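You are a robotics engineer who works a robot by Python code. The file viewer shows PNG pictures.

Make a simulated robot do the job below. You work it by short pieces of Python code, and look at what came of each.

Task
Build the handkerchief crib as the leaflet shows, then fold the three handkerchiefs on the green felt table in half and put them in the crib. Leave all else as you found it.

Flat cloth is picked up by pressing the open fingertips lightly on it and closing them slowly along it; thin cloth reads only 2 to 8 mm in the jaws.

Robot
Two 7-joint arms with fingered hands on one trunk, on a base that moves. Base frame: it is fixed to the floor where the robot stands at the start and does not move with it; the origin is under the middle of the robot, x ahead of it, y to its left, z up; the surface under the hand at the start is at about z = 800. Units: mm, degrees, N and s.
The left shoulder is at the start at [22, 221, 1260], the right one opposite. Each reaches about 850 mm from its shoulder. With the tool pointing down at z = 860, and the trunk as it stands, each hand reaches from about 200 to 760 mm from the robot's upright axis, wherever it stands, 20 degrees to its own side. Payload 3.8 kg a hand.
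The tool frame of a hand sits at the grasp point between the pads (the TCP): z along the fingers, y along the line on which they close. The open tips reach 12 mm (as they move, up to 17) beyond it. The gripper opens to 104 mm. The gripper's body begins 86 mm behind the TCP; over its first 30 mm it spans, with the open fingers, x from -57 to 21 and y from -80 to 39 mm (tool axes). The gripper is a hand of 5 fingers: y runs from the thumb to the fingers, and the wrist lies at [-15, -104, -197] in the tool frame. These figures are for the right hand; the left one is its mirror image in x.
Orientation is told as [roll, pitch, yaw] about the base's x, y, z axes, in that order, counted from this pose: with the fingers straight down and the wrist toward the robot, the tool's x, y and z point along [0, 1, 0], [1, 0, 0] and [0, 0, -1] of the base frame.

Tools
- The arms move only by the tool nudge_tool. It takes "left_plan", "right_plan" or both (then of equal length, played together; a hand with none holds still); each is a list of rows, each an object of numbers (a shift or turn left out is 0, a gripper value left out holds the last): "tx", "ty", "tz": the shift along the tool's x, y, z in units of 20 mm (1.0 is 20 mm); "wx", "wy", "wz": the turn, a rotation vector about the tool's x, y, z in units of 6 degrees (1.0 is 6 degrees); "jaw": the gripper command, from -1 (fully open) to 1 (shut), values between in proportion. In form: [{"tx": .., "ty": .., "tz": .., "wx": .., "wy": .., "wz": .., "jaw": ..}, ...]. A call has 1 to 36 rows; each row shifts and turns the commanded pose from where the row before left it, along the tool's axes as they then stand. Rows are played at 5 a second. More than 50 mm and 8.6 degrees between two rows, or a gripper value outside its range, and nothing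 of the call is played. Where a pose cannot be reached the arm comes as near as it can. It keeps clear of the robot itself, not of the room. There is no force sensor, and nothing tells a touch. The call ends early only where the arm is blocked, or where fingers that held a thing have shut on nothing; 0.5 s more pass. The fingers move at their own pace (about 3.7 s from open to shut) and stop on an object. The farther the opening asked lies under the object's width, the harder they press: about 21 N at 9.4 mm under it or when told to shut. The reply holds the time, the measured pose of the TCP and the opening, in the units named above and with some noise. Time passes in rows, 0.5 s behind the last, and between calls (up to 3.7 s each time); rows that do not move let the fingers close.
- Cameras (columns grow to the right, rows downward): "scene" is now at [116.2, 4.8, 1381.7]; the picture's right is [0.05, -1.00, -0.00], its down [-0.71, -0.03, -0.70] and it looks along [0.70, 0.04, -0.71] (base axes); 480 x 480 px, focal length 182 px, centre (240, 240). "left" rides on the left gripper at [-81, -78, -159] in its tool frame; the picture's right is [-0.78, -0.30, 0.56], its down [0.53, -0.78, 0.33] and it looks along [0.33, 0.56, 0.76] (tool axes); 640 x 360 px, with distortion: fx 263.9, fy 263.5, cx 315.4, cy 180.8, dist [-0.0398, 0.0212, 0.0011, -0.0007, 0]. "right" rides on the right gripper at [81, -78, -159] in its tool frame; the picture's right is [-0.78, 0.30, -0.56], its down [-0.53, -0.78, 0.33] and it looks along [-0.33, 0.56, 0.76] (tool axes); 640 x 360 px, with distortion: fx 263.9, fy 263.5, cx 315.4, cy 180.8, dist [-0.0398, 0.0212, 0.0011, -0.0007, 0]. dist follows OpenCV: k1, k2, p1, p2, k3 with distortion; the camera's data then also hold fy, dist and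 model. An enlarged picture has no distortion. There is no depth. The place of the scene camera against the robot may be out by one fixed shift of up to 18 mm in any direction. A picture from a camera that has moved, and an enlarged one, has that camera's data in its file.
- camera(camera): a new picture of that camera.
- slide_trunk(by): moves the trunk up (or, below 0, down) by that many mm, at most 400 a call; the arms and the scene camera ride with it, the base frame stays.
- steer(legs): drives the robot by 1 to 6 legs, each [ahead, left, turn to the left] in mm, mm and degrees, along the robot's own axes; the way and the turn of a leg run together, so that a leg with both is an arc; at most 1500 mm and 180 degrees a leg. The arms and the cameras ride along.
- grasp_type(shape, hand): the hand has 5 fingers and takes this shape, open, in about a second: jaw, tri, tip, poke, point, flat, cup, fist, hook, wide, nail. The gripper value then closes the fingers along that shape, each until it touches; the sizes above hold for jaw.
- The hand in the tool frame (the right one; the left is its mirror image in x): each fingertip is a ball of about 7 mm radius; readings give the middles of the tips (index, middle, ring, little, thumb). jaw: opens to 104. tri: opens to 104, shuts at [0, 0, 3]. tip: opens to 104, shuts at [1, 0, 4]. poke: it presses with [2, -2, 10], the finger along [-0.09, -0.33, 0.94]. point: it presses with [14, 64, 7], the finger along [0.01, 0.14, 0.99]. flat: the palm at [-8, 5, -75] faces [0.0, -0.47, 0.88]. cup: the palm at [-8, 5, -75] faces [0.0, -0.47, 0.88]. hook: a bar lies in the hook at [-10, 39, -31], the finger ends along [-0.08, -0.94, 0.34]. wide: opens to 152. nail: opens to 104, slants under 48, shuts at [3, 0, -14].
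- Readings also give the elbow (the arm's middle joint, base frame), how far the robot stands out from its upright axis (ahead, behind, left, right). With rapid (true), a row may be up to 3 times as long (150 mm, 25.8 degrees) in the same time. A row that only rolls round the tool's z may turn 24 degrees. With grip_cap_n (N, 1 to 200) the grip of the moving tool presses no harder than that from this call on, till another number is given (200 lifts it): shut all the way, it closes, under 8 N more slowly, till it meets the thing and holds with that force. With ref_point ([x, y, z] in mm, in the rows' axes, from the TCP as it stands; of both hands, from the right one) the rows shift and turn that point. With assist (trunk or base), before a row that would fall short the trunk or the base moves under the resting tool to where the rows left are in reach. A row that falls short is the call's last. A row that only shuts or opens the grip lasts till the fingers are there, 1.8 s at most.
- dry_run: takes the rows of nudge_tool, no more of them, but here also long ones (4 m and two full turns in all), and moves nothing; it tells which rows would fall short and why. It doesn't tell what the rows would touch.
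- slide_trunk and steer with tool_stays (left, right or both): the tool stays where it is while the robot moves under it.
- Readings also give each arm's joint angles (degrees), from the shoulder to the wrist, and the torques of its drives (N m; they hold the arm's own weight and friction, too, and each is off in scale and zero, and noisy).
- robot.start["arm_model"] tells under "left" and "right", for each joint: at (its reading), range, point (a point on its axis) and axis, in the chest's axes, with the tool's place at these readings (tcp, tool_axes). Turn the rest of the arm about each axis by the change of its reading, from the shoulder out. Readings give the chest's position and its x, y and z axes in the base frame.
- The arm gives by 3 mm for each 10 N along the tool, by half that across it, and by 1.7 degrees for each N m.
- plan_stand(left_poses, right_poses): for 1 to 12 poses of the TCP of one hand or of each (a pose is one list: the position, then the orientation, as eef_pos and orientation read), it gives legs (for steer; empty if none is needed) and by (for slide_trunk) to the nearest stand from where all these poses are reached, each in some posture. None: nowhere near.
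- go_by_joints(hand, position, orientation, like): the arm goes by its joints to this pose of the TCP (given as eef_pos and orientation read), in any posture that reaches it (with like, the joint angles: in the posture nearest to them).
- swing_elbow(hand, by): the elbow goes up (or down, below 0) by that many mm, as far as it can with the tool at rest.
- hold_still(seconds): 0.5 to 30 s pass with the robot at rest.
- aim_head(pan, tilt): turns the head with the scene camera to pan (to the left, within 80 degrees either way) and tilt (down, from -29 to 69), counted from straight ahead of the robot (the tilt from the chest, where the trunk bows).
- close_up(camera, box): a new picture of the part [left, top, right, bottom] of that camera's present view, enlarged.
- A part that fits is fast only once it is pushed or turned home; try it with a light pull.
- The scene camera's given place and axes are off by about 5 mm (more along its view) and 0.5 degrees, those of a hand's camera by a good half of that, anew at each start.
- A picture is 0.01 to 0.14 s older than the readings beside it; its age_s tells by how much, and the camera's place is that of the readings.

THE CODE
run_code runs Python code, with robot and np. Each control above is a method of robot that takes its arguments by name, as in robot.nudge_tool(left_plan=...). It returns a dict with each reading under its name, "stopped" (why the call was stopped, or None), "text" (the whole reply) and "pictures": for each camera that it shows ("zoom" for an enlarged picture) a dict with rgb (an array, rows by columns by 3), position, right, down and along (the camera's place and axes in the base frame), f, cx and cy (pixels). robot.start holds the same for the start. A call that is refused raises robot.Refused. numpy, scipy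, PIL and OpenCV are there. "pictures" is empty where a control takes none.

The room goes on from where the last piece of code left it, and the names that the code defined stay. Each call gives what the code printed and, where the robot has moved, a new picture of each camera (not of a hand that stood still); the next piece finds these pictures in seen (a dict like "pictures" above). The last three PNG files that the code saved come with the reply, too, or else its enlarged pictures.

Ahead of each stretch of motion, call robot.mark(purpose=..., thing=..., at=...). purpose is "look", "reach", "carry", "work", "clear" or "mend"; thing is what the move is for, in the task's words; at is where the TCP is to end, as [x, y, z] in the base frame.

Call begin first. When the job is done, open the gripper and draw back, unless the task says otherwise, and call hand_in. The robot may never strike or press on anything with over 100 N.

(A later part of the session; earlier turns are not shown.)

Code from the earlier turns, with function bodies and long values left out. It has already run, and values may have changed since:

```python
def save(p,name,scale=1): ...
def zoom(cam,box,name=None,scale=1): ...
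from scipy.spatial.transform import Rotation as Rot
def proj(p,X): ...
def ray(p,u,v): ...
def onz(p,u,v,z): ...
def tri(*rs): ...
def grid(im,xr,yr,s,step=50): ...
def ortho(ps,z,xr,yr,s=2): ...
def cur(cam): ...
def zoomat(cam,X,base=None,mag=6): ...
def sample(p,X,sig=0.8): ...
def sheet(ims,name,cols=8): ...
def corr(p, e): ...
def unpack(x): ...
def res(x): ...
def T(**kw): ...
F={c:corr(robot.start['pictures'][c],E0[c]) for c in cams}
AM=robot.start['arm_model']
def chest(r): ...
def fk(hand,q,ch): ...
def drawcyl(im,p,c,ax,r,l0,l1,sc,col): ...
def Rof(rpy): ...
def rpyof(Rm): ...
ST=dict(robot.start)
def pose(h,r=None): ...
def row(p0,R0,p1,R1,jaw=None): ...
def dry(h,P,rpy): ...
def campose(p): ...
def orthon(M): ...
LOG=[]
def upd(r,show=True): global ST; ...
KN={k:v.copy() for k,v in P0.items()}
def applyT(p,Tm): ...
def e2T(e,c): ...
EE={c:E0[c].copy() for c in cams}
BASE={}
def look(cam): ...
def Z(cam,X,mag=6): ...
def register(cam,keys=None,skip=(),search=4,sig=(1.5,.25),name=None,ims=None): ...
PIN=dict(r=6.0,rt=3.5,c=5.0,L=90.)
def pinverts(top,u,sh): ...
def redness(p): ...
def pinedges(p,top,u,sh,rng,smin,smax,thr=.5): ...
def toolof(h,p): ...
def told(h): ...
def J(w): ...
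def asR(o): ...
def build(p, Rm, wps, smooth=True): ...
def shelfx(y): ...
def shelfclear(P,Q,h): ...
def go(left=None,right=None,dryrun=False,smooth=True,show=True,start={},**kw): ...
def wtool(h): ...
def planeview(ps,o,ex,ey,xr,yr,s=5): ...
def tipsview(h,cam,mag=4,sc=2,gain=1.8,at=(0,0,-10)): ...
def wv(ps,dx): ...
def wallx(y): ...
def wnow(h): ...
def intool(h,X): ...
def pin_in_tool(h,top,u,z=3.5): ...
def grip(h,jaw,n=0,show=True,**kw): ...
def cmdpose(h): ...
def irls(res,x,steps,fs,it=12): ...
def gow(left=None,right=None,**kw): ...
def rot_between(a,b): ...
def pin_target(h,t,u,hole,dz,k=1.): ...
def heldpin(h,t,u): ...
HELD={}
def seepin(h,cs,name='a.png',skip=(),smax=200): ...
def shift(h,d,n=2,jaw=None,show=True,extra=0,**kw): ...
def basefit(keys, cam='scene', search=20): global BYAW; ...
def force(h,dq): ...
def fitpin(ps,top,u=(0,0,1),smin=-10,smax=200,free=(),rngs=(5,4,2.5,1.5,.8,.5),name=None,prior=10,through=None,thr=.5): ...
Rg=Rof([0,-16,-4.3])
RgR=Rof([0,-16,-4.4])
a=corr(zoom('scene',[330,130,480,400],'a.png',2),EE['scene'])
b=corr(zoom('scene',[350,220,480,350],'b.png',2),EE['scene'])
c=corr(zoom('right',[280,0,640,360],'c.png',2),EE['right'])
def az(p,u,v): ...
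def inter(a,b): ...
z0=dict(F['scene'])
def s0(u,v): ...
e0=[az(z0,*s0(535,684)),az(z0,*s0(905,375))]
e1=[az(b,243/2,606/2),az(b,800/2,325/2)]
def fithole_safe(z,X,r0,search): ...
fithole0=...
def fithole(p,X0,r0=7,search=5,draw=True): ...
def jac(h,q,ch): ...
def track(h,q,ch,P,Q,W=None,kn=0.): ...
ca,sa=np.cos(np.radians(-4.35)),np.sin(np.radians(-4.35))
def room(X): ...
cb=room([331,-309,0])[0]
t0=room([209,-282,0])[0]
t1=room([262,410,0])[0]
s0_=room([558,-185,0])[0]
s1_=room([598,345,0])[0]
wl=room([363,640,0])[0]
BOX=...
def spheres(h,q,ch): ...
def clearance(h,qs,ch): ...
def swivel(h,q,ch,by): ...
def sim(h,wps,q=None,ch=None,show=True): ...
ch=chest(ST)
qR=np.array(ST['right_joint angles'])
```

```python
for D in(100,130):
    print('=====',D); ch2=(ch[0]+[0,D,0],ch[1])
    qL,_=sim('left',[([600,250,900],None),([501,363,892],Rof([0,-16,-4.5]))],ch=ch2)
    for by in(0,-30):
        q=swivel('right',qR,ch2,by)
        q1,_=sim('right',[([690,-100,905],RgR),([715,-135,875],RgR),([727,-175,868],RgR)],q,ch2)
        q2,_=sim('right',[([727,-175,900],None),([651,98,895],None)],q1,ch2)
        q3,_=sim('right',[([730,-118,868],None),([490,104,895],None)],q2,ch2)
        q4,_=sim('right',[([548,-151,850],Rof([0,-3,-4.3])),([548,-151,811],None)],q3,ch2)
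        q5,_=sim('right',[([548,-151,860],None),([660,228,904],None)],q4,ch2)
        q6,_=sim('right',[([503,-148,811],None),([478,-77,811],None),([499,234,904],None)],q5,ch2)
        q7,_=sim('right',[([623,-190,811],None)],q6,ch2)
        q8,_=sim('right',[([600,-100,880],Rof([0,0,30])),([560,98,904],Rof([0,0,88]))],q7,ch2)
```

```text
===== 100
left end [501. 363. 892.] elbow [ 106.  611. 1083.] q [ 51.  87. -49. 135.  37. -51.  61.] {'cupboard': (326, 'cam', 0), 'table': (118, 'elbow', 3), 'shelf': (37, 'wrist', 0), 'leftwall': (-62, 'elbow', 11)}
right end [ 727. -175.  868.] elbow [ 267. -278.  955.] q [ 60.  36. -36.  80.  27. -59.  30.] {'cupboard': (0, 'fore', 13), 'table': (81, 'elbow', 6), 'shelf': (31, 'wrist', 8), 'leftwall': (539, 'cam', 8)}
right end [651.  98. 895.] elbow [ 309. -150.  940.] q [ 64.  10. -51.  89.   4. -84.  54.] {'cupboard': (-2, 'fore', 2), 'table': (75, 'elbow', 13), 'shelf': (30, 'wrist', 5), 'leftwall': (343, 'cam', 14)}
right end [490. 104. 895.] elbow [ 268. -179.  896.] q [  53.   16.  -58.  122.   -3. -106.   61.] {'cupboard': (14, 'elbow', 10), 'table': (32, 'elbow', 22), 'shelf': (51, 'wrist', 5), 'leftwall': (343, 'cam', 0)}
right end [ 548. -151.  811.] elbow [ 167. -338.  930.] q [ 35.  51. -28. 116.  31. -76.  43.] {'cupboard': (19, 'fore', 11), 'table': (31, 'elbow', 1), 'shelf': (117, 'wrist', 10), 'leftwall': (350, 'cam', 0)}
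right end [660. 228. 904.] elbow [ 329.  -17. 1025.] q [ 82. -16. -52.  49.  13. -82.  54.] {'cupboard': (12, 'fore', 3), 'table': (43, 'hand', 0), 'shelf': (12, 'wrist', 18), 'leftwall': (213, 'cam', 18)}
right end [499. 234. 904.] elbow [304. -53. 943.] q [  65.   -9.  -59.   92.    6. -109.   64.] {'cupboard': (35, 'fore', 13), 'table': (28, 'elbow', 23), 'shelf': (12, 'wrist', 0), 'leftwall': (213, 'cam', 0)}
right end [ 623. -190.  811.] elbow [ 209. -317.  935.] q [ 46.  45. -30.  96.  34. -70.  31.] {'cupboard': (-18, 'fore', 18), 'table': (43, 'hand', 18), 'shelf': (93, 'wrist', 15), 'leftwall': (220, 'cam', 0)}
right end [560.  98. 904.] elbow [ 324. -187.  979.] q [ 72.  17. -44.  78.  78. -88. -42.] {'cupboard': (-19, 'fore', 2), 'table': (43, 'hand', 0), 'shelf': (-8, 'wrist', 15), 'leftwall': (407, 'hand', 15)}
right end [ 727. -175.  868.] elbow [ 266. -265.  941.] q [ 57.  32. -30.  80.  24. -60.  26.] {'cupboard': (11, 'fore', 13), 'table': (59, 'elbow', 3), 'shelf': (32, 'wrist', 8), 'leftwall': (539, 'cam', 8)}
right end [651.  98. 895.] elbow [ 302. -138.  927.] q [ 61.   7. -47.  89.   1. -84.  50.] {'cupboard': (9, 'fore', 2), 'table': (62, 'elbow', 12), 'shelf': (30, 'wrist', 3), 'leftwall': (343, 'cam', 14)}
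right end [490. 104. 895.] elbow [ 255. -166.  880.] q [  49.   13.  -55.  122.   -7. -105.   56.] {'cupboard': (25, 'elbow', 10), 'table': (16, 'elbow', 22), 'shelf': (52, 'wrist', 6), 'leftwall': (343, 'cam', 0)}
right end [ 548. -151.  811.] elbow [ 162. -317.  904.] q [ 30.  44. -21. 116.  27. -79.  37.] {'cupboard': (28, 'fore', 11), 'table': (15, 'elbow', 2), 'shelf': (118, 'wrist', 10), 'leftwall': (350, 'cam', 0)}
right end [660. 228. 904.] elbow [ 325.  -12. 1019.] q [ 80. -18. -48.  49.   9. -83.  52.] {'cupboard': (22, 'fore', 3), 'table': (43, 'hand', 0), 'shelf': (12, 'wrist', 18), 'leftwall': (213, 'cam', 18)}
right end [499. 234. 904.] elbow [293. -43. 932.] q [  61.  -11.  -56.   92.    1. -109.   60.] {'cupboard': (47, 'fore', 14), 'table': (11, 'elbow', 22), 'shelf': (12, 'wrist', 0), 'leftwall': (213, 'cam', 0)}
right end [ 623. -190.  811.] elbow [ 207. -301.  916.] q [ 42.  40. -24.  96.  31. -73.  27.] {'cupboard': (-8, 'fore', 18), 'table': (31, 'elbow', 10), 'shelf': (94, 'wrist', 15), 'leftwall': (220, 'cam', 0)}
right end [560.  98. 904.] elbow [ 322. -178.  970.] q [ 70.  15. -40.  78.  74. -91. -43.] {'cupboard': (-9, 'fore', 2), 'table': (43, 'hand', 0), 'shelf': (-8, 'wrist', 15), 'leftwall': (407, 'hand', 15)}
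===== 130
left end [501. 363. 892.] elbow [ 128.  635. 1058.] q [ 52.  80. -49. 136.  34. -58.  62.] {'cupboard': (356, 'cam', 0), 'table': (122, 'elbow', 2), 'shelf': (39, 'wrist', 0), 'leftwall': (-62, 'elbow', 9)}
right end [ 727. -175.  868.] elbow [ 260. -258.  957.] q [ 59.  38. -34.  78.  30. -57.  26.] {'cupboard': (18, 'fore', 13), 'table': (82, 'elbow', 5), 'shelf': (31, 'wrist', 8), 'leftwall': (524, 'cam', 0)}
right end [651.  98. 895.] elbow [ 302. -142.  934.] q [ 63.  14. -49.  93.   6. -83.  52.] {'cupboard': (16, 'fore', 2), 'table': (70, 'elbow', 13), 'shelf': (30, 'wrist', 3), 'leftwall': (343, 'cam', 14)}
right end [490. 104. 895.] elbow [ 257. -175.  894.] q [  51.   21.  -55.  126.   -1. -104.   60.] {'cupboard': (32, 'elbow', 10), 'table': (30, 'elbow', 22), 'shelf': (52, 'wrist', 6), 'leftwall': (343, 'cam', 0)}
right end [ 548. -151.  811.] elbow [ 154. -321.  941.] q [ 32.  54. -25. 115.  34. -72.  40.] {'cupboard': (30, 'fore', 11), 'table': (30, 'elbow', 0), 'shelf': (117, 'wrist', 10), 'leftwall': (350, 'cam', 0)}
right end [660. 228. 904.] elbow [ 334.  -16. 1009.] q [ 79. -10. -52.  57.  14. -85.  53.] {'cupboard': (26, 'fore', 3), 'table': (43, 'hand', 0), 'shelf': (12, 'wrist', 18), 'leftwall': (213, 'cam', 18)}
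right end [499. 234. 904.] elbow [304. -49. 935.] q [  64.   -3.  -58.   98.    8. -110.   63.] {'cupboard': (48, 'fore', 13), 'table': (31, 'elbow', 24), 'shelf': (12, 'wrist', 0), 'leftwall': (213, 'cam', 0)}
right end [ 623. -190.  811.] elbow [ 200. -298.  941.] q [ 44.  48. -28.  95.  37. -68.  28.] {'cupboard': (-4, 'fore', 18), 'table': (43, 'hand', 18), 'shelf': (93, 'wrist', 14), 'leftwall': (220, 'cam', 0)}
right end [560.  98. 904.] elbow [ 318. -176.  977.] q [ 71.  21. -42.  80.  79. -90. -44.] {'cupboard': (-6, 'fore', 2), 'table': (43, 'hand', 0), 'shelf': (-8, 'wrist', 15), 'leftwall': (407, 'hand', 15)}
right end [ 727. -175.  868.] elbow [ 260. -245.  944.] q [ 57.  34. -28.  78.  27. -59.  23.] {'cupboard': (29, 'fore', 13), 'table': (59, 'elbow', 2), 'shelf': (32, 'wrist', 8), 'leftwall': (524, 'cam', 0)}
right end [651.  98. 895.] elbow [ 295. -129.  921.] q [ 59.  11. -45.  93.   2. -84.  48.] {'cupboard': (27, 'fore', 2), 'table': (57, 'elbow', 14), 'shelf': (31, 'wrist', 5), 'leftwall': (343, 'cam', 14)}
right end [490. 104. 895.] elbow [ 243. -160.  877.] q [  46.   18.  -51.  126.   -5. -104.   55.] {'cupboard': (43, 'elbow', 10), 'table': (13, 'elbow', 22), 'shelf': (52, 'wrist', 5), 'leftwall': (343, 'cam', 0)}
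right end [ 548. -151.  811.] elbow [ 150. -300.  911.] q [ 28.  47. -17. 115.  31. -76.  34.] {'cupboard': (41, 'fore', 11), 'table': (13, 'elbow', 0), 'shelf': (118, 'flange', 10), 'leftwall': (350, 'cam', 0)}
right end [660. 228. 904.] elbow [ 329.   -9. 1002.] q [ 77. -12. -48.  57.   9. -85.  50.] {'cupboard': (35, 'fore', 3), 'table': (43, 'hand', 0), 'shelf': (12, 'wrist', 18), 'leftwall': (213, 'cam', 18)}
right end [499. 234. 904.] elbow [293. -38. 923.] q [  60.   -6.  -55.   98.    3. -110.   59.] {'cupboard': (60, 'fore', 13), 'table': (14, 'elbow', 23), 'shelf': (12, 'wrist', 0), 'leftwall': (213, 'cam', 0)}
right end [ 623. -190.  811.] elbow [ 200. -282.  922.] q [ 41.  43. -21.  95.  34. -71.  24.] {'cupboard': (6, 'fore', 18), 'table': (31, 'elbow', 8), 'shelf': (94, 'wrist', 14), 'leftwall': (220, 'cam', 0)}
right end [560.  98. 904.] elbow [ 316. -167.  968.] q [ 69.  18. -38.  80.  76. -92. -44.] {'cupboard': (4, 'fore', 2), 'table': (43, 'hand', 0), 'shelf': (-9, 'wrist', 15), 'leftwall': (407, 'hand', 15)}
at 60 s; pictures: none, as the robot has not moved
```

```python
qL0=np.array(ST['left_joint angles'])
for by in(0,-30,-45):
    q=swivel('left',qL0,ch,by); print(by,q.round())
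    qL,_=sim('left',[([600,200,900],None),([501,363,892],Rof([0,-16,-4.5]))],q)
for tgt,o in(([340,-110,900],[0,0,20]),([330,-130,880],[0,0,10]),([360,-90,910],[0,-5,25])):
    qRt,_=sim('right',[(tgt,Rof(o))])
    for th in(-18,-22):
        Rz=Rot.from_euler('z',th,degrees=True).as_matrix(); ch2=(Rz@ch[0],Rz@ch[1]); print('  ',th,fk('right',qRt,ch2)[0].round(),clearance('right',[qRt],ch2))
th=-20; Rz=Rot.from_euler('z',th,degrees=True).as_matrix(); ch2=(Rz@ch[0],Rz@ch[1])
q1,_=sim('left',[([700,-60,880],Rg),([730,-124,868],Rg)],qL,ch2)
q2,_=sim('left',[([730,-124,900],None),([651,92,895],None)],q1,ch2)
q2,_=sim('left',[([727,-174,868],None),([727,-174,900],None)],q2,ch2)
q3,_=sim('left',[([490,98,895],None)],q2,ch2)
q4,_=sim('left',[([548,-151,850],Rof([0,-3,-4.3])),([548,-151,811],None)],q3,ch2)
q5,_=sim('left',[([548,-151,860],None),([660,228,904],None)],q4,ch2)
q6,_=sim('left',[([503,-148,811],None),([478,-77,811],None),([499,234,904],None)],q5,ch2)
q7,_=sim('left',[([623,-190,811],None)],q6,ch2)
q8,_=sim('left',[([600,-100,880],Rof([0,0,-30])),([555,98,904],Rof([0,0,-92]))],q7,ch2)
q9,_=sim('left',[([730,224,811],Rof([0,0,-2]))],q8,ch2)
for y in(-92,88): q10,_=sim('left',[([640,240,880],Rof([0,0,y/3])),([565,364,904],Rof([0,0,y]))],q9,ch2)
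```

```text
0 [ 76.  16. -62.  81.  20. -70.  53.]
left end [501. 363. 892.] elbow [  55.  511. 1143.] q [ 50. 102. -52. 127.  50. -29.  51.] {'cupboard': (227, 'cam', 0), 'table': (117, 'elbow', 5), 'shelf': (33, 'wrist', 0), 'leftwall': (15, 'elbow', 15)}
-30 [ 69.  11. -52.  81.  13. -72.  46.]
left end [501. 363. 892.] elbow [  68.  501. 1187.] q [ 26. 110. -33. 127.  44. -23.  64.] {'cupboard': (227, 'cam', 0), 'table': (78, 'elbow', 6), 'shelf': (34, 'wrist', 0), 'leftwall': (16, 'elbow', 15)}
-45 [ 66.   8. -46.  81.   9. -73.  42.]
left end [501. 363. 892.] elbow [ 42. 489. 983.] q [-13.  64.  27. 127.  53. -54.  22.] {'cupboard': (227, 'cam', 0), 'table': (56, 'elbow', 6), 'shelf': (35, 'wrist', 0), 'leftwall': (31, 'elbow', 15)}
right end [ 386. -155.  862.] elbow [ 165. -445.  939.] q [ 36.  53. -31. 144.  42. -98.  50.] {'cupboard': (-13, 'fore', 0), 'table': (88, 'hand', 8), 'shelf': (119, 'hand', 0), 'leftwall': (630, 'cam', 8)}
   -18 [ 319. -267.  862.] {'cupboard': (-21, 'hand', 0), 'table': (91, 'hand', 0), 'shelf': (276, 'cam', 0), 'leftwall': (727, 'cam', 0)}
   -22 [ 300. -289.  862.] {'cupboard': (-12, 'hand', 0), 'table': (99, 'hand', 0), 'shelf': (288, 'cam', 0), 'leftwall': (746, 'cam', 0)}
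right end [ 381. -206.  824.] elbow [ 132. -466.  952.] q [ 27.  59. -29. 144.  35. -97.  59.] {'cupboard': (-13, 'fore', 0), 'table': (53, 'hand', 8), 'shelf': (119, 'hand', 0), 'leftwall': (640, 'cam', 4)}
   -18 [ 299. -314.  824.] {'cupboard': (-6, 'hand', 0), 'table': (88, 'hand', 0), 'shelf': (285, 'cam', 0), 'leftwall': (755, 'cam', 0)}
   -22 [ 276. -334.  824.] {'cupboard': (17, 'hand', 0), 'table': (107, 'hand', 0), 'shelf': (301, 'cam', 0), 'leftwall': (776, 'cam', 0)}
right end [ 401. -126.  877.] elbow [ 178. -436.  934.] q [ 38.  50. -33. 144.  40. -93.  45.] {'cupboard': (-13, 'fore', 0), 'table': (107, 'hand', 7), 'shelf': (119, 'hand', 0), 'leftwall': (618, 'cam', 7)}
   -18 [ 343. -244.  877.] {'cupboard': (6, 'hand', 0), 'table': (107, 'hand', 0), 'shelf': (250, 'hand', 0), 'leftwall': (711, 'cam', 0)}
   -22 [ 325. -267.  877.] {'cupboard': (-20, 'hand', 0), 'table': (109, 'hand', 0), 'shelf': (274, 'hand', 0), 'leftwall': (731, 'cam', 0)}
left end [ 730. -124.  868.] elbow [387. 159. 948.] q [ 65.  16. -44.  75.   4. -74.  52.] {'cupboard': (110, 'cam', 14), 'table': (64, 'elbow', 9), 'shelf': (49, 'wrist', 10), 'leftwall': (72, 'elbow', 2)}
left end [651.  92. 895.] elbow [311. 369. 951.] q [ 36.  55. -22. 118.  23. -77.  51.] {'cupboard': (110, 'cam', 2), 'table': (68, 'elbow', 8), 'shelf': (27, 'wrist', 3), 'leftwall': (142, 'elbow', 12)}
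left end [ 727. -174.  900.] elbow [392. 113. 973.] q [ 72.   8. -45.  67.   2. -76.  52.] {'cupboard': (60, 'cam', 13), 'table': (62, 'elbow', 5), 'shelf': (26, 'wrist', 13), 'leftwall': (142, 'elbow', 0)}
left end [524. 139. 872.] elbow [241. 436. 990.] q [  2.  69.  -1. 144.  20. -86.  70.] {'cupboard': (60, 'cam', 0), 'table': (48, 'elbow', 8), 'shelf': (26, 'wrist', 0), 'leftwall': (80, 'elbow', 14)}
left end [ 548. -151.  811.] elbow [346. 171. 894.] q [ 52.  16. -50. 101.   5. -97.  62.] {'cupboard': (69, 'cam', 14), 'table': (30, 'elbow', 14), 'shelf': (113, 'wrist', 11), 'leftwall': (80, 'elbow', 0)}
left end [660. 228. 904.] elbow [283. 406. 973.] q [ 25.  61.   3. 108.  47. -79.  29.] {'cupboard': (69, 'cam', 2), 'table': (30, 'elbow', 0), 'shelf': (16, 'wrist', 18), 'leftwall': (108, 'elbow', 18)}
left end [499. 234. 904.] elbow [154. 428. 936.] q [-18.  49.  44. 142.  48. -87.  32.] {'cupboard': (80, 'cam', 16), 'table': (7, 'elbow', 18), 'shelf': (16, 'wrist', 0), 'leftwall': (83, 'elbow', 27)}
left end [ 623. -190.  811.] elbow [373. 126. 936.] q [ 64.  10. -52.  77.  10. -86.  61.] {'cupboard': (36, 'cam', 18), 'table': (43, 'hand', 18), 'shelf': (90, 'wrist', 15), 'leftwall': (76, 'elbow', 4)}
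left end [555.  98. 904.] elbow [323. 383. 989.] q [ 44.  61. -18. 102.  96. -87. -46.] {'cupboard': (36, 'cam', 0), 'table': (43, 'hand', 0), 'shelf': (-1, 'wrist', 15), 'leftwall': (127, 'elbow', 15)}
left end [730. 224. 811.] elbow [325. 369. 969.] q [ 43.  56. -22.  84.  44. -66.  27.] {'cupboard': (378, 'hand', 0), 'table': (42, 'hand', 14), 'shelf': (-1, 'wrist', 0), 'leftwall': (106, 'elbow', 6)}
left end [565. 364. 904.] elbow [ 257.  450. 1062.] q [  2.  81.  20.  75. 116. -96. -85.] {'cupboard': (454, 'cam', 0), 'table': (42, 'hand', 0), 'shelf': (27, 'wrist', 8), 'leftwall': (42, 'wrist', 15)}
left end [581. 355. 903.] elbow [ 275.  439. 1048.] q [  25.   79.   -6.  107.   48. -115.  115.] {'cupboard': (437, 'cam', 5), 'table': (42, 'hand', 0), 'shelf': (12, 'wrist', 15), 'leftwall': (75, 'elbow', 15)}
at 60 s; pictures: none, as the robot has not moved
```

```python
def chest_at(bx,by,th):
    Rz=Rot.from_euler('z',th,degrees=True).as_matrix(); return (Rz@ch[0]+[bx,by,0],Rz@ch[1])
def armgap(qL,qR,c):
    A=spheres('left',qL,c);B=spheres('right',qR,c)
    return min((round(np.linalg.norm(a[1]-b[1])-a[2]-b[2]),a[0],b[0]) for a in A for b in B)
ch2=chest_at(-55,0,-20)
for tgt,o in(([410,-80,885],[0,0,25]),([420,-110,880],[0,0,15])):
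    qRt,_=sim('right',[(tgt,Rof(o))])
    print('  ',fk('right',qRt,ch2)[0].round(),[clearance('right',[qRt],chest_at(-55*s,0,-20*s))['cupboard'] for s in(0,.3,.6,1)])
qRt,_=sim('right',[([410,-80,885],Rof([0,0,25]))])
for by in(-15,-30,-45):
    q=swivel('left',qL0,ch,by); qL,_=sim('left',[([660,200,900],None),([560,340,895],None),([501,363,892],Rof([0,-16,-4.5]))],q)
qL,_=sim('left',[([660,200,900],None),([560,340,895],None),([501,363,892],Rof([0,-16,-4.5]))],qL0)
q1,_=sim('left',[([700,-60,880],Rg),([730,-124,868],Rg)],qL,ch2)
q2,_=sim('left',[([730,-124,900],None),([651,92,895],None)],q1,ch2)
q2,_=sim('left',[([727,-174,868],None),([727,-174,900],None)],q2,ch2)
q3,_=sim('left',[([490,98,895],None)],q2,ch2)
q4,_=sim('left',[([548,-151,850],Rof([0,-3,-4.3])),([548,-151,811],None)],q3,ch2)
q5,_=sim('left',[([548,-151,860],None),([660,228,904],None)],q4,ch2)
q6,_=sim('left',[([503,-148,811],None)],q5,ch2); print(armgap(q6,qRt,ch2))
q6,_=sim('left',[([478,-77,811],None)],q6,ch2); print(armgap(q6,qRt,ch2))
q6,_=sim('left',[([499,234,904],None)],q6,ch2)
q7,_=sim('left',[([623,-190,811],None)],q6,ch2)
q8,_=sim('left',[([600,-100,880],Rof([0,0,-30])),([555,98,904],Rof([0,0,-92]))],q7,ch2)
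q9,_=sim('left',[([730,224,811],Rof([0,0,-2]))],q8,ch2)
for y in(-92,88): q10,_=sim('left',[([640,240,880],Rof([0,0,y/3])),([565,364,904],Rof([0,0,y]))],q9,ch2)
```

```text
right end [410. -80. 885.] elbow [ 211. -404.  923.] q [ 45.  42. -40. 140.  40. -94.  40.] {'cupboard': (-13, 'fore', 0), 'table': (109, 'elbow', 7), 'shelf': (119, 'hand', 0), 'leftwall': (588, 'cam', 7)}
   [ 303. -215.  885.] [(22, 'fore', 0), (60, 'fore', 0), (79, 'hand', 0), (35, 'hand', 0)]
right end [ 420. -110.  880.] elbow [ 199. -416.  926.] q [ 43.  45. -37. 140.  37. -95.  46.] {'cupboard': (-13, 'fore', 0), 'table': (111, 'hand', 6), 'shelf': (119, 'hand', 0), 'leftwall': (599, 'cam', 6)}
   [ 302. -247.  880.] [(28, 'fore', 0), (60, 'fore', 0), (52, 'hand', 0), (3, 'hand', 0)]
right end [410. -80. 885.] elbow [ 211. -404.  923.] q [ 45.  42. -40. 140.  40. -94.  40.] {'cupboard': (-13, 'fore', 0), 'table': (109, 'elbow', 7), 'shelf': (119, 'hand', 0), 'leftwall': (588, 'cam', 7)}
left end [501. 363. 892.] elbow [  59.  509. 1156.] q [ 41. 104. -44. 127.  49. -27.  54.] {'cupboard': (227, 'cam', 0), 'table': (104, 'elbow', 5), 'shelf': (34, 'wrist', 0), 'leftwall': (15, 'elbow', 16)}
left end [501. 363. 892.] elbow [  66.  503. 1181.] q [ 29. 109. -35. 127.  45. -24.  62.] {'cupboard': (227, 'cam', 0), 'table': (85, 'elbow', 5), 'shelf': (34, 'wrist', 0), 'leftwall': (16, 'elbow', 16)}
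left end [501. 363. 892.] elbow [ 42. 489. 983.] q [-13.  64.  27. 127.  53. -54.  22.] {'cupboard': (227, 'cam', 0), 'table': (66, 'elbow', 6), 'shelf': (35, 'wrist', 0), 'leftwall': (30, 'elbow', 17)}
left end [501. 363. 892.] elbow [  55.  511. 1142.] q [ 51. 102. -53. 127.  50. -30.  50.] {'cupboard': (227, 'cam', 0), 'table': (121, 'elbow', 4), 'shelf': (33, 'wrist', 0), 'leftwall': (15, 'elbow', 16)}
left end [ 730. -124.  868.] elbow [ 357.  146. 1004.] q [ 79.  16. -59.  57.  16. -63.  56.] {'cupboard': (110, 'cam', 15), 'table': (107, 'hand', 15), 'shelf': (48, 'wrist', 12), 'leftwall': (60, 'elbow', 0)}
left end [651.  92. 895.] elbow [ 291.  371. 1011.] q [ 60.  62. -48. 106.  31. -67.  57.] {'cupboard': (110, 'cam', 2), 'table': (107, 'hand', 0), 'shelf': (26, 'wrist', 3), 'leftwall': (142, 'elbow', 12)}
left end [ 727. -174.  900.] elbow [ 353.   95. 1031.] q [ 85.   7. -58.  45.  16. -63.  55.] {'cupboard': (60, 'cam', 13), 'table': (108, 'hand', 10), 'shelf': (26, 'wrist', 13), 'leftwall': (142, 'elbow', 0)}
left end [490.  98. 895.] elbow [ 230.  436. 1063.] q [ 47.  82. -45. 141.  28. -75.  79.] {'cupboard': (60, 'cam', 0), 'table': (114, 'elbow', 7), 'shelf': (26, 'wrist', 0), 'leftwall': (82, 'elbow', 14)}
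left end [ 548. -151.  811.] elbow [334. 181. 949.] q [ 66.  22. -61.  90.  19. -88.  68.] {'cupboard': (69, 'cam', 13), 'table': (43, 'hand', 13), 'shelf': (114, 'wrist', 10), 'leftwall': (82, 'elbow', 0)}
left end [660. 228. 904.] elbow [ 263.  409. 1040.] q [ 56.  72. -36.  93.  57. -66.  32.] {'cupboard': (69, 'cam', 2), 'table': (43, 'hand', 0), 'shelf': (15, 'wrist', 18), 'leftwall': (106, 'elbow', 18)}
left end [ 503. -148.  811.] elbow [325. 191. 935.] q [ 62.  23. -61.  99.  16. -94.  72.] {'cupboard': (69, 'cam', 16), 'table': (43, 'hand', 16), 'shelf': (15, 'wrist', 0), 'leftwall': (106, 'elbow', 0)}
(49, 'cam', 'hand')
left end [478. -77. 811.] elbow [311. 264. 933.] q [ 56.  36. -58. 115.  18. -95.  73.] {'cupboard': (69, 'cam', 0), 'table': (43, 'hand', 0), 'shelf': (168, 'wrist', 0), 'leftwall': (247, 'elbow', 4)}
(73, 'cam', 'hand')
left end [499. 234. 904.] elbow [ 142.  457. 1192.] q [ 46. 113. -44. 131.  64. -45.  60.] {'cupboard': (137, 'cam', 0), 'table': (43, 'hand', 0), 'shelf': (130, 'hand', 13), 'leftwall': (63, 'elbow', 11)}
left end [ 623. -190.  811.] elbow [337. 113. 974.] q [ 73.   9. -58.  62.  18. -77.  60.] {'cupboard': (36, 'cam', 18), 'table': (43, 'hand', 18), 'shelf': (90, 'wrist', 15), 'leftwall': (64, 'elbow', 2)}
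left end [555.  98. 904.] elbow [ 300.  359. 1008.] q [ 60.  58. -33.  87.  98. -87. -53.] {'cupboard': (36, 'cam', 0), 'table': (43, 'hand', 0), 'shelf': (-2, 'wrist', 15), 'leftwall': (153, 'elbow', 15)}
left end [730. 224. 811.] elbow [311. 336. 994.] q [ 61.  52. -39.  65.  49. -60.  22.] {'cupboard': (378, 'hand', 0), 'table': (42, 'hand', 14), 'shelf': (-2, 'wrist', 0), 'leftwall': (136, 'elbow', 7)}
left end [565. 364. 904.] elbow [ 264.  410. 1049.] q [  58.   72.  -26.   56.  105. -103.  -89.] {'cupboard': (454, 'cam', 0), 'table': (42, 'hand', 0), 'shelf': (26, 'wrist', 8), 'leftwall': (42, 'wrist', 15)}
left end [577. 359. 903.] elbow [ 260.  410. 1037.] q [  53.   71.  -31.   93.   41. -115.  108.] {'cupboard': (437, 'cam', 5), 'table': (42, 'hand', 0), 'shelf': (14, 'wrist', 15), 'leftwall': (105, 'elbow', 15)}
at 60 s; pictures: none, as the robot has not moved
```

```python
def go(left=None,right=None,dryrun=False,smooth=True,show=True,margin=0,**kw):
    pl={}; QS={}
    for h,w in(('left',left),('right',right)):
        if w:
            p,Rm=told(h); rows,P,Q=build(p,Rm,w,smooth); pl[h+'_plan']=rows
            QS[h]=track(h,ST[h+'_joint angles'],chest(ST),P,Q); c=clearance(h,QS[h][1:],chest(ST))
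            if show or dryrun: print(h,'rows',len(rows),{k:v for k,v in c.items() if v[0]<60})
            if min(v[0] for v in c.values())<margin and not dryrun: raise Exception(('clearance',c))
    n=max(len(v) for v in pl.values())
    for h in('left','right'): QS.setdefault(h,np.array([ST[h+'_joint angles']]))
    g=min(armgap(QS['left'][min(i,len(QS['left'])-1)],QS['right'][min(i,len(QS['right'])-1)],chest(ST)) for i in range(0,n+1))
    if g[0]<50 and (show or dryrun): print('arm gap',g)
    if g[0]<min(margin,0) and not dryrun: raise Exception(('arms',g))
    for k in pl: pl[k]=pl[k]+[{'tx':0.}]*(n-len(pl[k]))
    d=robot.dry_run(**{k:v[:36] for k,v in pl.items()})
    if dryrun or 'fall short' in d['text']:
        print(d['text'][:600])
        if dryrun: return
        raise Exception('reach')
    for i in range(0,n,36):
        r=upd(robot.nudge_tool(**{k:v[i:i+36] for k,v in pl.items()},**kw),show)
        if r['stopped']: print('STOPPED',r['stopped']); raise Exception('stopped')
    return r
robot.mark(purpose='carry',thing='second pin into the base',at=[501,363,868])
r=go(left=[([650,130,902],None,5),([600,280,900],Rof([0,-16,-4.5]),6)],right=[([410,-80,885],Rof([0,0,25]),8)],margin=-15)
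```

```text
left rows 12 {'shelf': (36, 'wrist', 0), 'leftwall': (36, 'elbow', 11)}
right rows 9 {'cupboard': (-9, 'fore', 0)}
t 63.0 stopped None
left [599.3, 279.9, 900.0] [0.1, -16.1, -4.8] w 3.1 q [58.7, 69.2, -48.0, 113.1, 44.5, -53.5, 42.7] elb [171.0, 486.1, 1030.0]
right [409.4, -80.0, 885.2] [-0.2, -0.2, 24.8] w 23.4 q [45.2, 42.0, -39.6, 140.1, 39.6, -94.3, 39.6] elb [211.2, -402.8, 920.8]
at 63 s; pictures: scene, right, left
```

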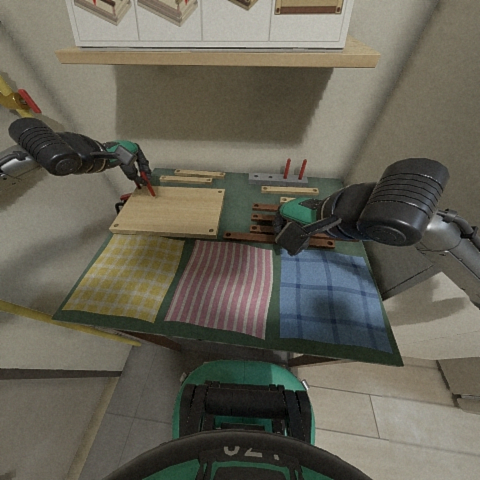

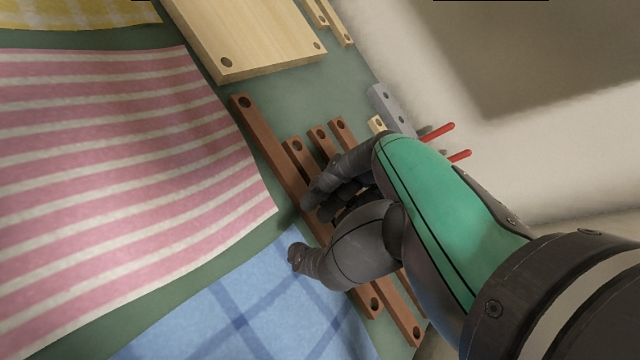

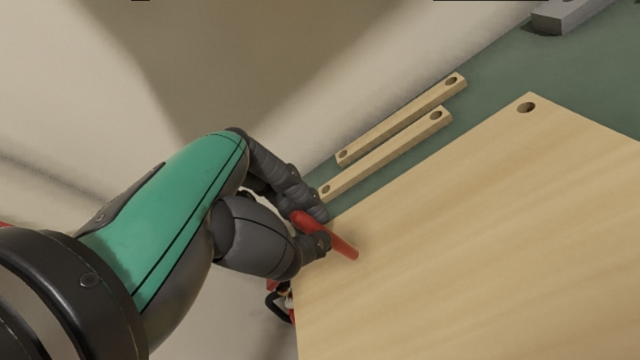

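```python
assert ST['stopped'] is None and abs(ST['right_eef_pos'][1]+80)<10
r=upd(robot.steer(legs=[[-55,0,-20]],tool_stays='left')); print(r['text'])
r=upd(robot.aim_head(pan=28,tilt=38),False)
print(clearance('left',[ST['left_joint angles']],chest(ST)),clearance('right',[ST['right_joint angles']],chest(ST)))
```

```text
t 66.2 stopped None
left [597.6, 282.6, 900.7] [0.1, -15.9, -4.3] w 1.6 q [49.1, 102.5, -50.3, 115.5, 48.4, -36.0, 60.0] elb [171.2, 472.0, 1143.9]
right [303.7, -204.4, 885.7] [-0.2, -0.2, 5.1] w 23.4 q [45.2, 42.0, -39.6, 140.1, 39.6, -94.3, 39.6] elb [8.1, -441.0, 922.0]
time: 66.2
left_eef_pos: [597.6, 282.6, 900.7]
left_orientation: [0.1, -15.9, -4.3]
left_gripper_width: 1.6
left_shape: jaw
left_fingertips: [[-5.5, 7.2, 4.6], [11.3, 6.5, 5.1], [27.4, 0.5, -0.3], [43.0, 2.8, -11.6], [0.2, -11.6, 2.4]]
left_joint angles: [49.1, 102.5, -50.3, 115.5, 48.4, -36.0, 60.0]
left_joint torques: [7.1, 9.06, 6.85, -0.47, -0.61, 0.58, -0.1]
left_elbow: [171.2, 472.0, 1143.9]
right_eef_pos: [303.7, -204.4, 885.7]
right_orientation: [-0.2, -0.2, 5.1]
right_gripper_width: 23.4
right_shape: jaw
right_fingertips: [[5.9, 18.9, 4.7], [-11.3, 19.5, 3.8], [-27.8, 20.2, -0.2], [-42.7, 21.7, -11.7], [0.0, -20.6, 3.1]]
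right_joint angles: [45.2, 42.0, -39.6, 140.1, 39.6, -94.3, 39.6]
right_joint torques: [8.58, 2.28, 7.43, 2.99, -0.63, 0.56, -0.09]
right_elbow: [8.1, -441.0, 922.0]
trunk travel left (down, up): [-182.0, 274.0]
robot x, y, heading: [-51.6, 9.0, -19.8]
stands out: [560.0, 370.0, 570.0, 470.0]
chest position: [-30.3, 0.6, 1107.1]
chest axes: [[0.9225, -0.333, -0.1954], [0.3396, 0.9406, 0.0002], [0.1837, -0.0666, 0.9807]]
head pan, tilt: [2.8, 42.8]
{'cupboard': (504, 'cam', 0), 'table': (139, 'hand', 0), 'shelf': (103, 'flange', 0), 'leftwall': (51, 'elbow', 0)} {'cupboard': (47, 'hand', 0), 'table': (117, 'hand', 0), 'shelf': (262, 'hand', 0), 'leftwall': (684, 'cam', 0)}
at 68 s; pictures: scene, right
```

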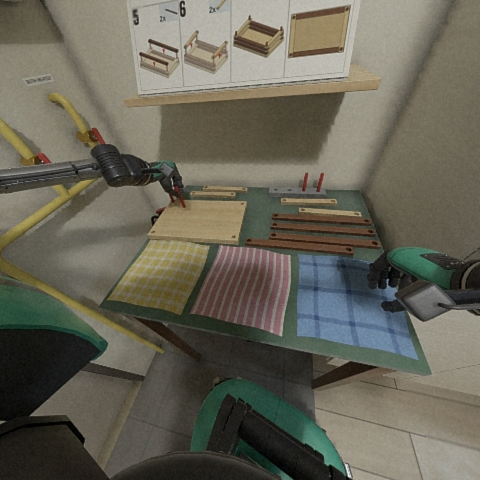

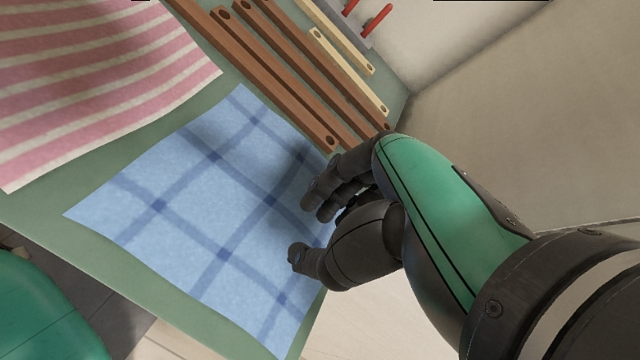

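```python
register('scene',skip=('Bfl',),search=9,sig=(6,.6),name='b.png')
register('left',skip=('Bfl','Bnl','Bnr'),search=9,sig=(5,.5))
p,Rm=wtool('left'); t=p+Rm@HELD['left'][0]; u=Rm@HELD['left'][1]
t,u,sh,ims=fitpin([Z('left',t-u*50,3),Z('scene',t-u*50)],t,u,name='a.png',thr=.45); heldpin('left',t,u); print(HELD['left'],p,told('left')[0])
```

```text
scene E [10.49  2.73 -3.64  0.13 -0.4  -0.35] ['Bfr', 'Bnl', 'Bnr', 'L1a', 'L1b', 'L2a', 'L2b', 'L3a', 'L3b', 'L4a', 'L4b', 'S1a', 'S1b', 'S2a', 'S2b', 'S3b', 'S4a', 'S4b'] [0.03 0.03 0.04 0.06 0.03 0.02 0.06 0.01 0.04 0.03 0.08 0.04 0.04 0.01 0.08 0.06 0.01 0.04]
left E [ 1.33  0.55  2.1  -0.03 -0.47  0.58] ['Bfr', 'S3b', 'S4a', 'S4b'] [0.02 0.06 0.02 0.02]
pin top [601.16 287.72 927.05] bot [605.43 288.77 842.36] lean [-2.88 -0.71] {} n [192, 177] med 0.185
(array([  3.42,   7.84, -22.8 ]), array([-0.01,  0.23, -0.97])) [599.81 284.43 902.96] [598.14 282.7  899.89]
at 68 s; pictures: b.png, a.png
```

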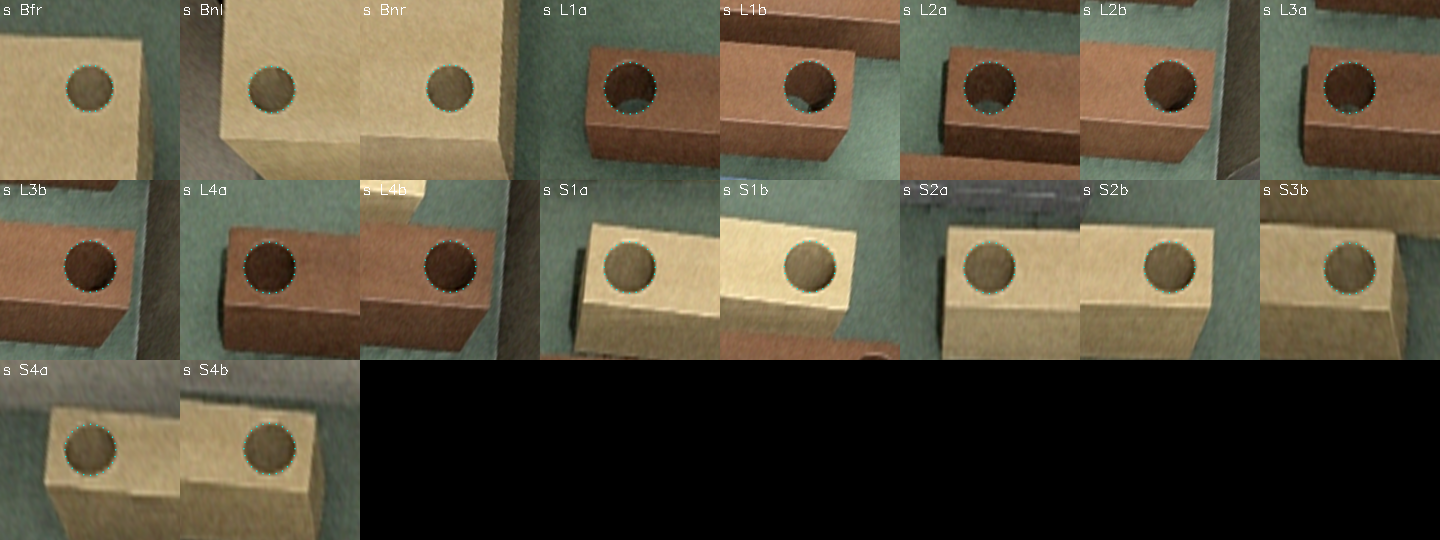

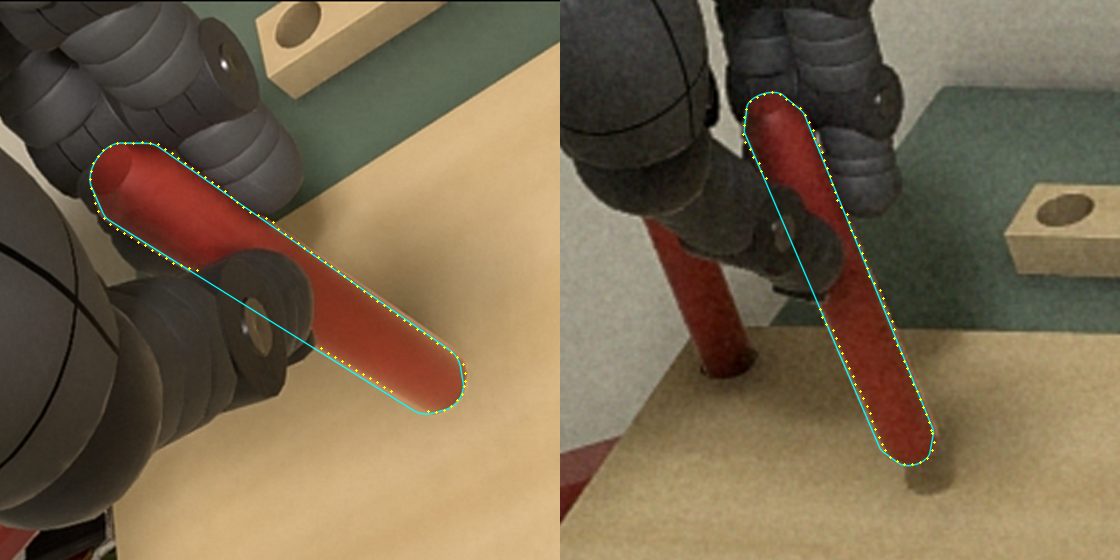

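```python
pt_,Rt_=pin_target('left',t,u,KN['Bnl'],8); print(pt_,rpyof(Rt_))
r=gow(left=[(pt_+[10,-8,5],Rt_,5),(pt_,Rt_,1)])
def seepin(h,hole,cs=('left','scene'),name='a.png',skip=(),smax=200):
    for c in cs: register(c,skip=skip,search=5)
    p,Rm=wtool(h); t=p+Rm@HELD[h][0]; u=Rm@HELD[h][1]
    ps=[Z(c,t-u*50,3 if c==h else 6) for c in cs]
    t,u,sh,ims=fitpin([q for q in ps if q is not None],t,u,name=name,smax=smax,thr=.45,prior=3); heldpin(h,t,u); print('tool',p,rpyof(Rm),'held',HELD[h],'tip-hole',t-u*PIN['L']-KN[hole]); return t,u
t,u=seepin('left','Bnl',skip=('Bfl',))
```

```text
[501.26 363.83 891.05] [ -0.8  -13.43  -3.45]
left rows 7 {'leftwall': (50, 'elbow', 0)}
t 69.3 stopped None
left [499.3, 361.6, 887.9] [-0.7, -12.9, -4.2] w 3.5 q [51.4, 127.2, -67.8, 125.6, 50.3, -14.9, 62.7] elb [81.1, 461.0, 1225.0]
right [304.5, -204.1, 885.3] [-0.2, -0.2, 5.1] w 23.4 q [45.2, 42.0, -39.6, 140.1, 39.6, -94.3, 39.6] elb [9.1, -441.2, 921.1]
left E [ 1.56  0.55  1.52  0.01 -0.57  0.59] ['Bfr', 'Bnl', 'S3b', 'S4a', 'S4b'] [0.   0.01 0.06 0.   0.05]
scene E [10.47  2.77 -3.58  0.13 -0.4  -0.35] ['Bfr', 'Bnl', 'Bnr', 'L1a', 'L1b', 'L2a', 'L2b', 'L3a', 'L3b', 'L4a', 'L4b', 'S1a', 'S1b', 'S2a', 'S2b', 'S3b', 'S4a', 'S4b'] [0.05 0.02 0.08 0.06 0.05 0.04 0.09 0.03 0.03 0.03 0.1  0.01 0.04 0.03 0.04 0.06 0.02 0.02]
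pin top [504.73 367.96 914.14] bot [504.47 367.47 829.34] lean [0.18 0.33] {} n [147, 203] med 0.161
tool [501.32 363.64 890.83] [ -0.6  -13.48  -3.59] held (array([  4.29,   8.48, -21.99]), array([-0.  ,  0.24, -0.97])) tip-hole [0.64 0.05 7.14]
at 69 s; pictures: scene, left, a.png
```

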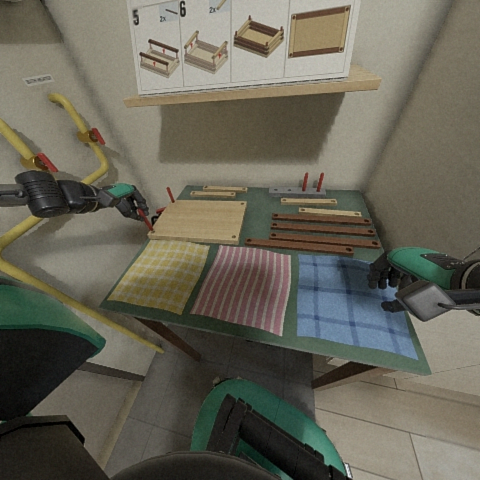

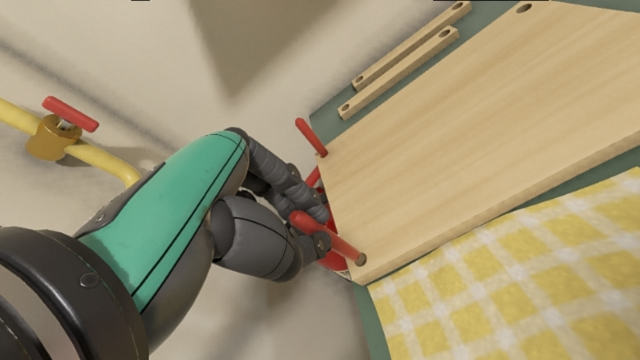

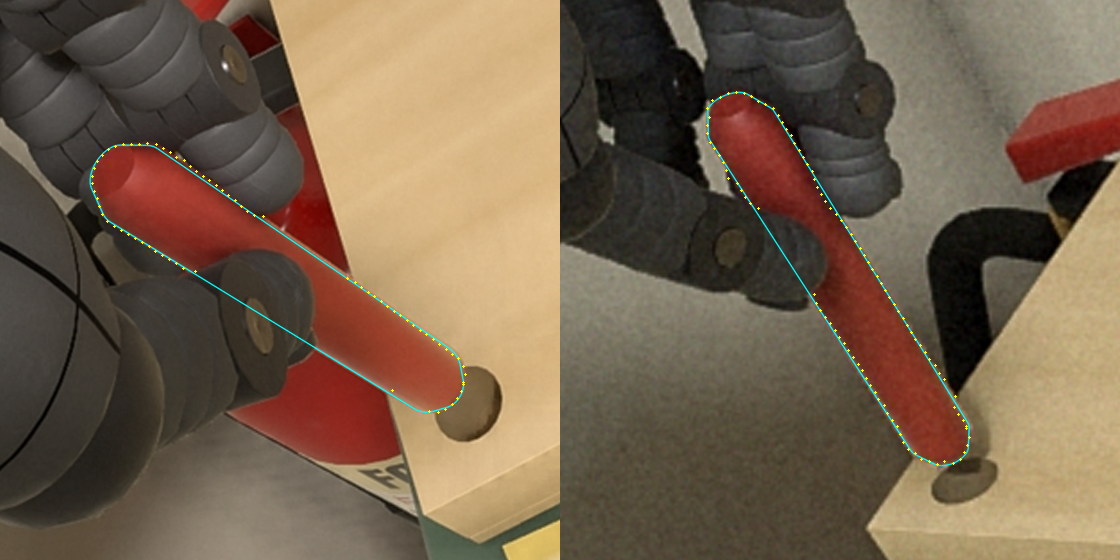

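```python
def insert(t,u,hole):
    d=t-u*PIN['L']-KN[hole]; p,Rm=wtool('left')
    r=gow(left=[(p-[d[0],d[1],d[2]-1],None,2),(p-[d[0],d[1],d[2]+16],None,4)],show=False)
    pc=cmdpose('left')[0]; pt=told('left')[0]; print('yield',pt-pc,'width',ST['left_gripper_width'],ST['left_fingertips'])
    return np.linalg.norm(pt-pc)<3.5
def standing(hole,cs=('left','scene'),name='a.png'):
    X=KN[hole]+[0,0,69.8]
    for c in cs: look(c)
    ps=[Z(c,X-[0,0,35],3 if c=='left' else 6) for c in cs]
    t,u,sh,ims=fitpin([q for q in ps if q is not None],X,smax=62,name=name,through=KN[hole],thr=.45,prior=4,rngs=(9,6,4,2.5,1.5,.8,.5)); return t,u
if insert(t,u,'Bnl'):
    robot.mark(purpose='clear',thing='second pin',at=[520,300,880])
    r=grip('left',J(30)); print(ST['left_fingertips'])
    register('left',skip=('Bfl','Bnl')); t,u=standing('Bnl'); print(pin_in_tool('left',t,u))
    t1,u1=standing('Bfl',name='b.png')
```

```text
yield [0.45 0.81 0.31] width 3.5 [[-5.5, 7.2, 4.6], [11.4, 7.6, 4.2], [27.4, 0.5, -0.3], [43.0, 2.8, -11.6], [0.2, -11.6, 2.4]]
t 72.5 stopped None
left [499.1, 362.3, 865.6] [-0.6, -12.9, -4.2] w 28.9 q [56.4, 123.7, -73.6, 124.8, 43.8, -16.5, 65.0] elb [83.0, 469.9, 1203.0]
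right [304.5, -204.1, 885.4] [-0.2, -0.2, 5.1] w 23.4 q [45.2, 42.0, -39.6, 140.1, 39.6, -94.3, 39.6] elb [9.1, -441.2, 921.1]
[[-4.8, 22.0, 3.8], [10.7, 21.9, 3.9], [27.4, 22.7, -0.6], [42.9, 23.8, -13.4], [-0.4, -23.1, 3.4]]
left E [ 1.54  0.66  1.35  0.03 -0.54  0.6 ] ['S3b', 'S4a'] [0. 0.]
pin top [505.23 368.74 891.23] bot [503.76 367.06 806.45] lean [0.99 1.13] {} n [95, 158] med 0.123
(array([4.16, 2.7 , 3.5 ]), np.float64(25.743828846524043))
pin top [654.64 352.2  891.03] bot [666.42 361.57 807.58] lean [-7.96 -6.33] {} n [189, 126] med 0.222
at 73 s; pictures: scene, left, a.png, b.png
```

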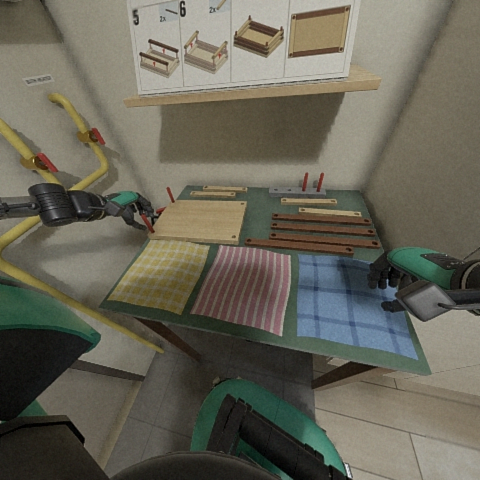

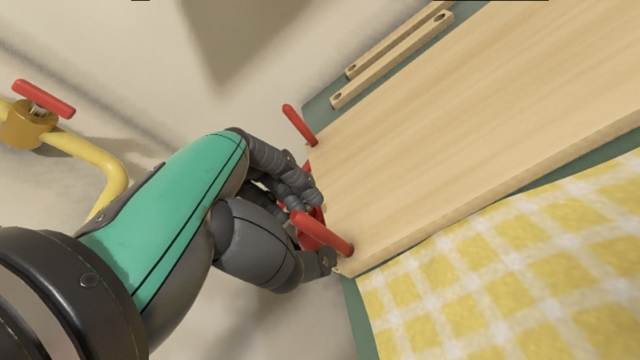

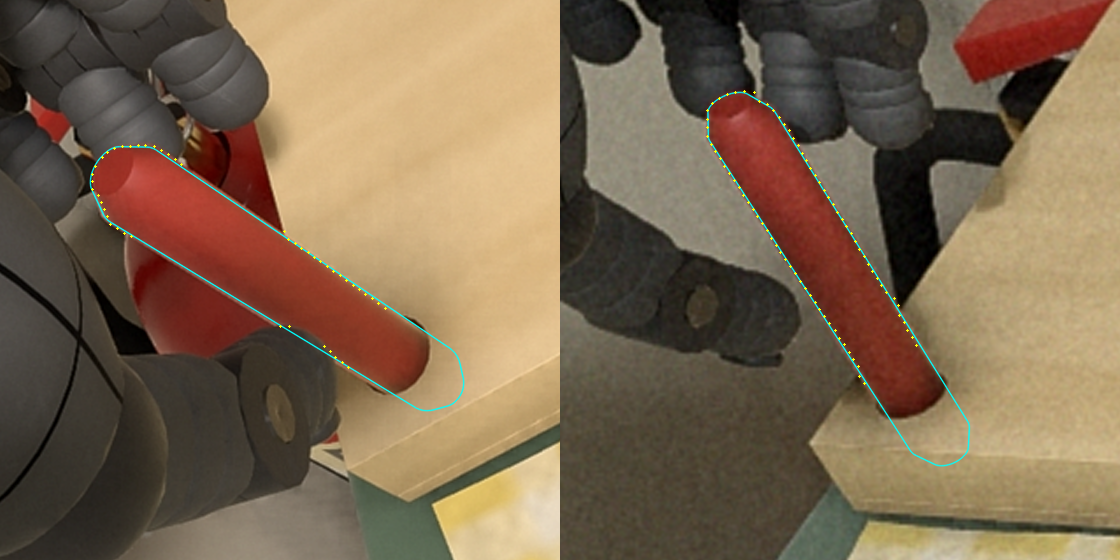

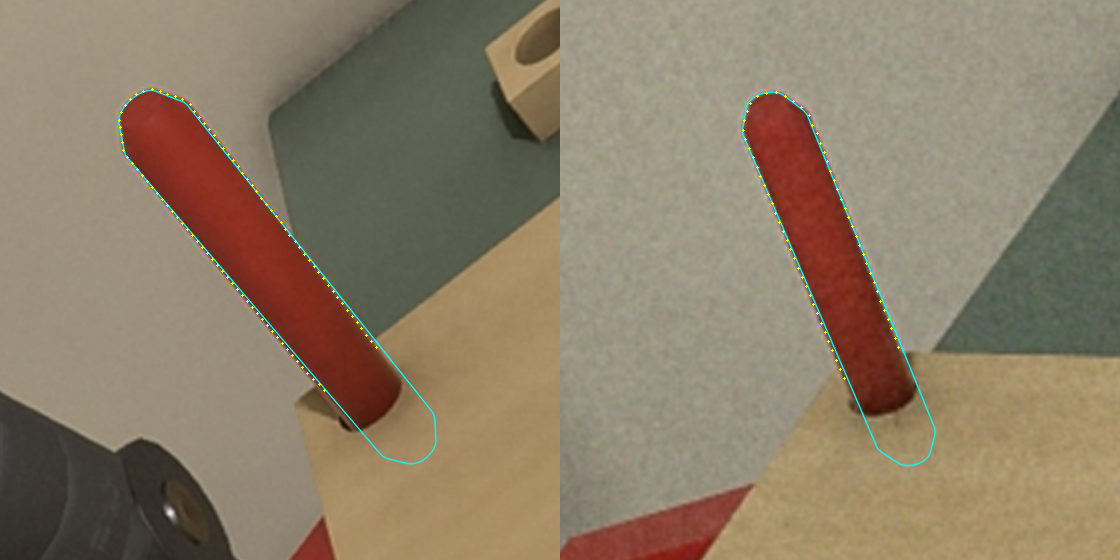

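```python
p,Rm=wnow('left'); Rg=Rof([0,-14,-3.5])
g1=t1+u1*(876-t1[2])/u1[2]; a=g1+[2,0,0]-Rg@[3.0,0.8,3.5]; print(g1,a)
robot.mark(purpose='mend',thing='first pin, set upright',at=list(a))
r=gow(left=[(p+[3,0,40],None,3),(a+[-25,0,33],Rg,5),(a+[-2,-1,30],Rg,1),(a,Rg,3)])
register('left',skip=('Bfl','Bnl','Bnr'),search=5); register('scene',skip=('Bfl','Bnl'))
t1,u1,sh,ims=fitpin([Z('left',t1-u1*35,3),Z('scene',t1-u1*35)],t1,u1,smax=62,name='a.png',through=KN['Bfl'],thr=.45,prior=3)
print(pin_in_tool('left',t1,u1),wtool('left')[0])
```

```text
[656.76 353.88 876.  ] [656.96 350.99 879.2 ]
left rows 13 {}
t 75.6 stopped None
left [655.1, 348.8, 876.4] [0.0, -13.5, -4.1] w 28.9 q [18.4, 97.9, -22.7, 94.3, 68.0, -27.8, 37.0] elb [203.0, 461.0, 1130.9]
right [304.5, -204.1, 885.4] [-0.2, -0.2, 5.1] w 23.4 q [45.3, 42.0, -39.5, 140.1, 39.6, -94.4, 39.6] elb [9.1, -441.2, 921.1]
left E [ 0.42 -1.21  2.51  0.04 -0.64  0.4 ] ['S3b', 'S4a', 'S4b'] [0.02 0.01 0.01]
scene E [10.55  2.84 -3.65  0.12 -0.4  -0.36] ['Bfr', 'Bnr', 'L1a', 'L1b', 'L2a', 'L2b', 'L3a', 'L3b', 'L4a', 'L4b', 'S1a', 'S1b', 'S2a', 'S2b', 'S3b', 'S4a', 'S4b'] [0.03 0.02 0.04 0.05 0.03 0.07 0.04 0.02 0.01 0.08 0.04 0.03 0.06 0.03 0.04 0.05 0.05]
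pin top [653.17 351.01 891.71] bot [667.36 362.5  808.9 ] lean [-9.59 -7.77] {} n [110, 106] med 0.125
(array([ 4.38, -1.83,  3.5 ]), np.float64(15.556802596613114)) [656.41 348.69 880.36]
at 76 s; pictures: scene, left, a.png
```

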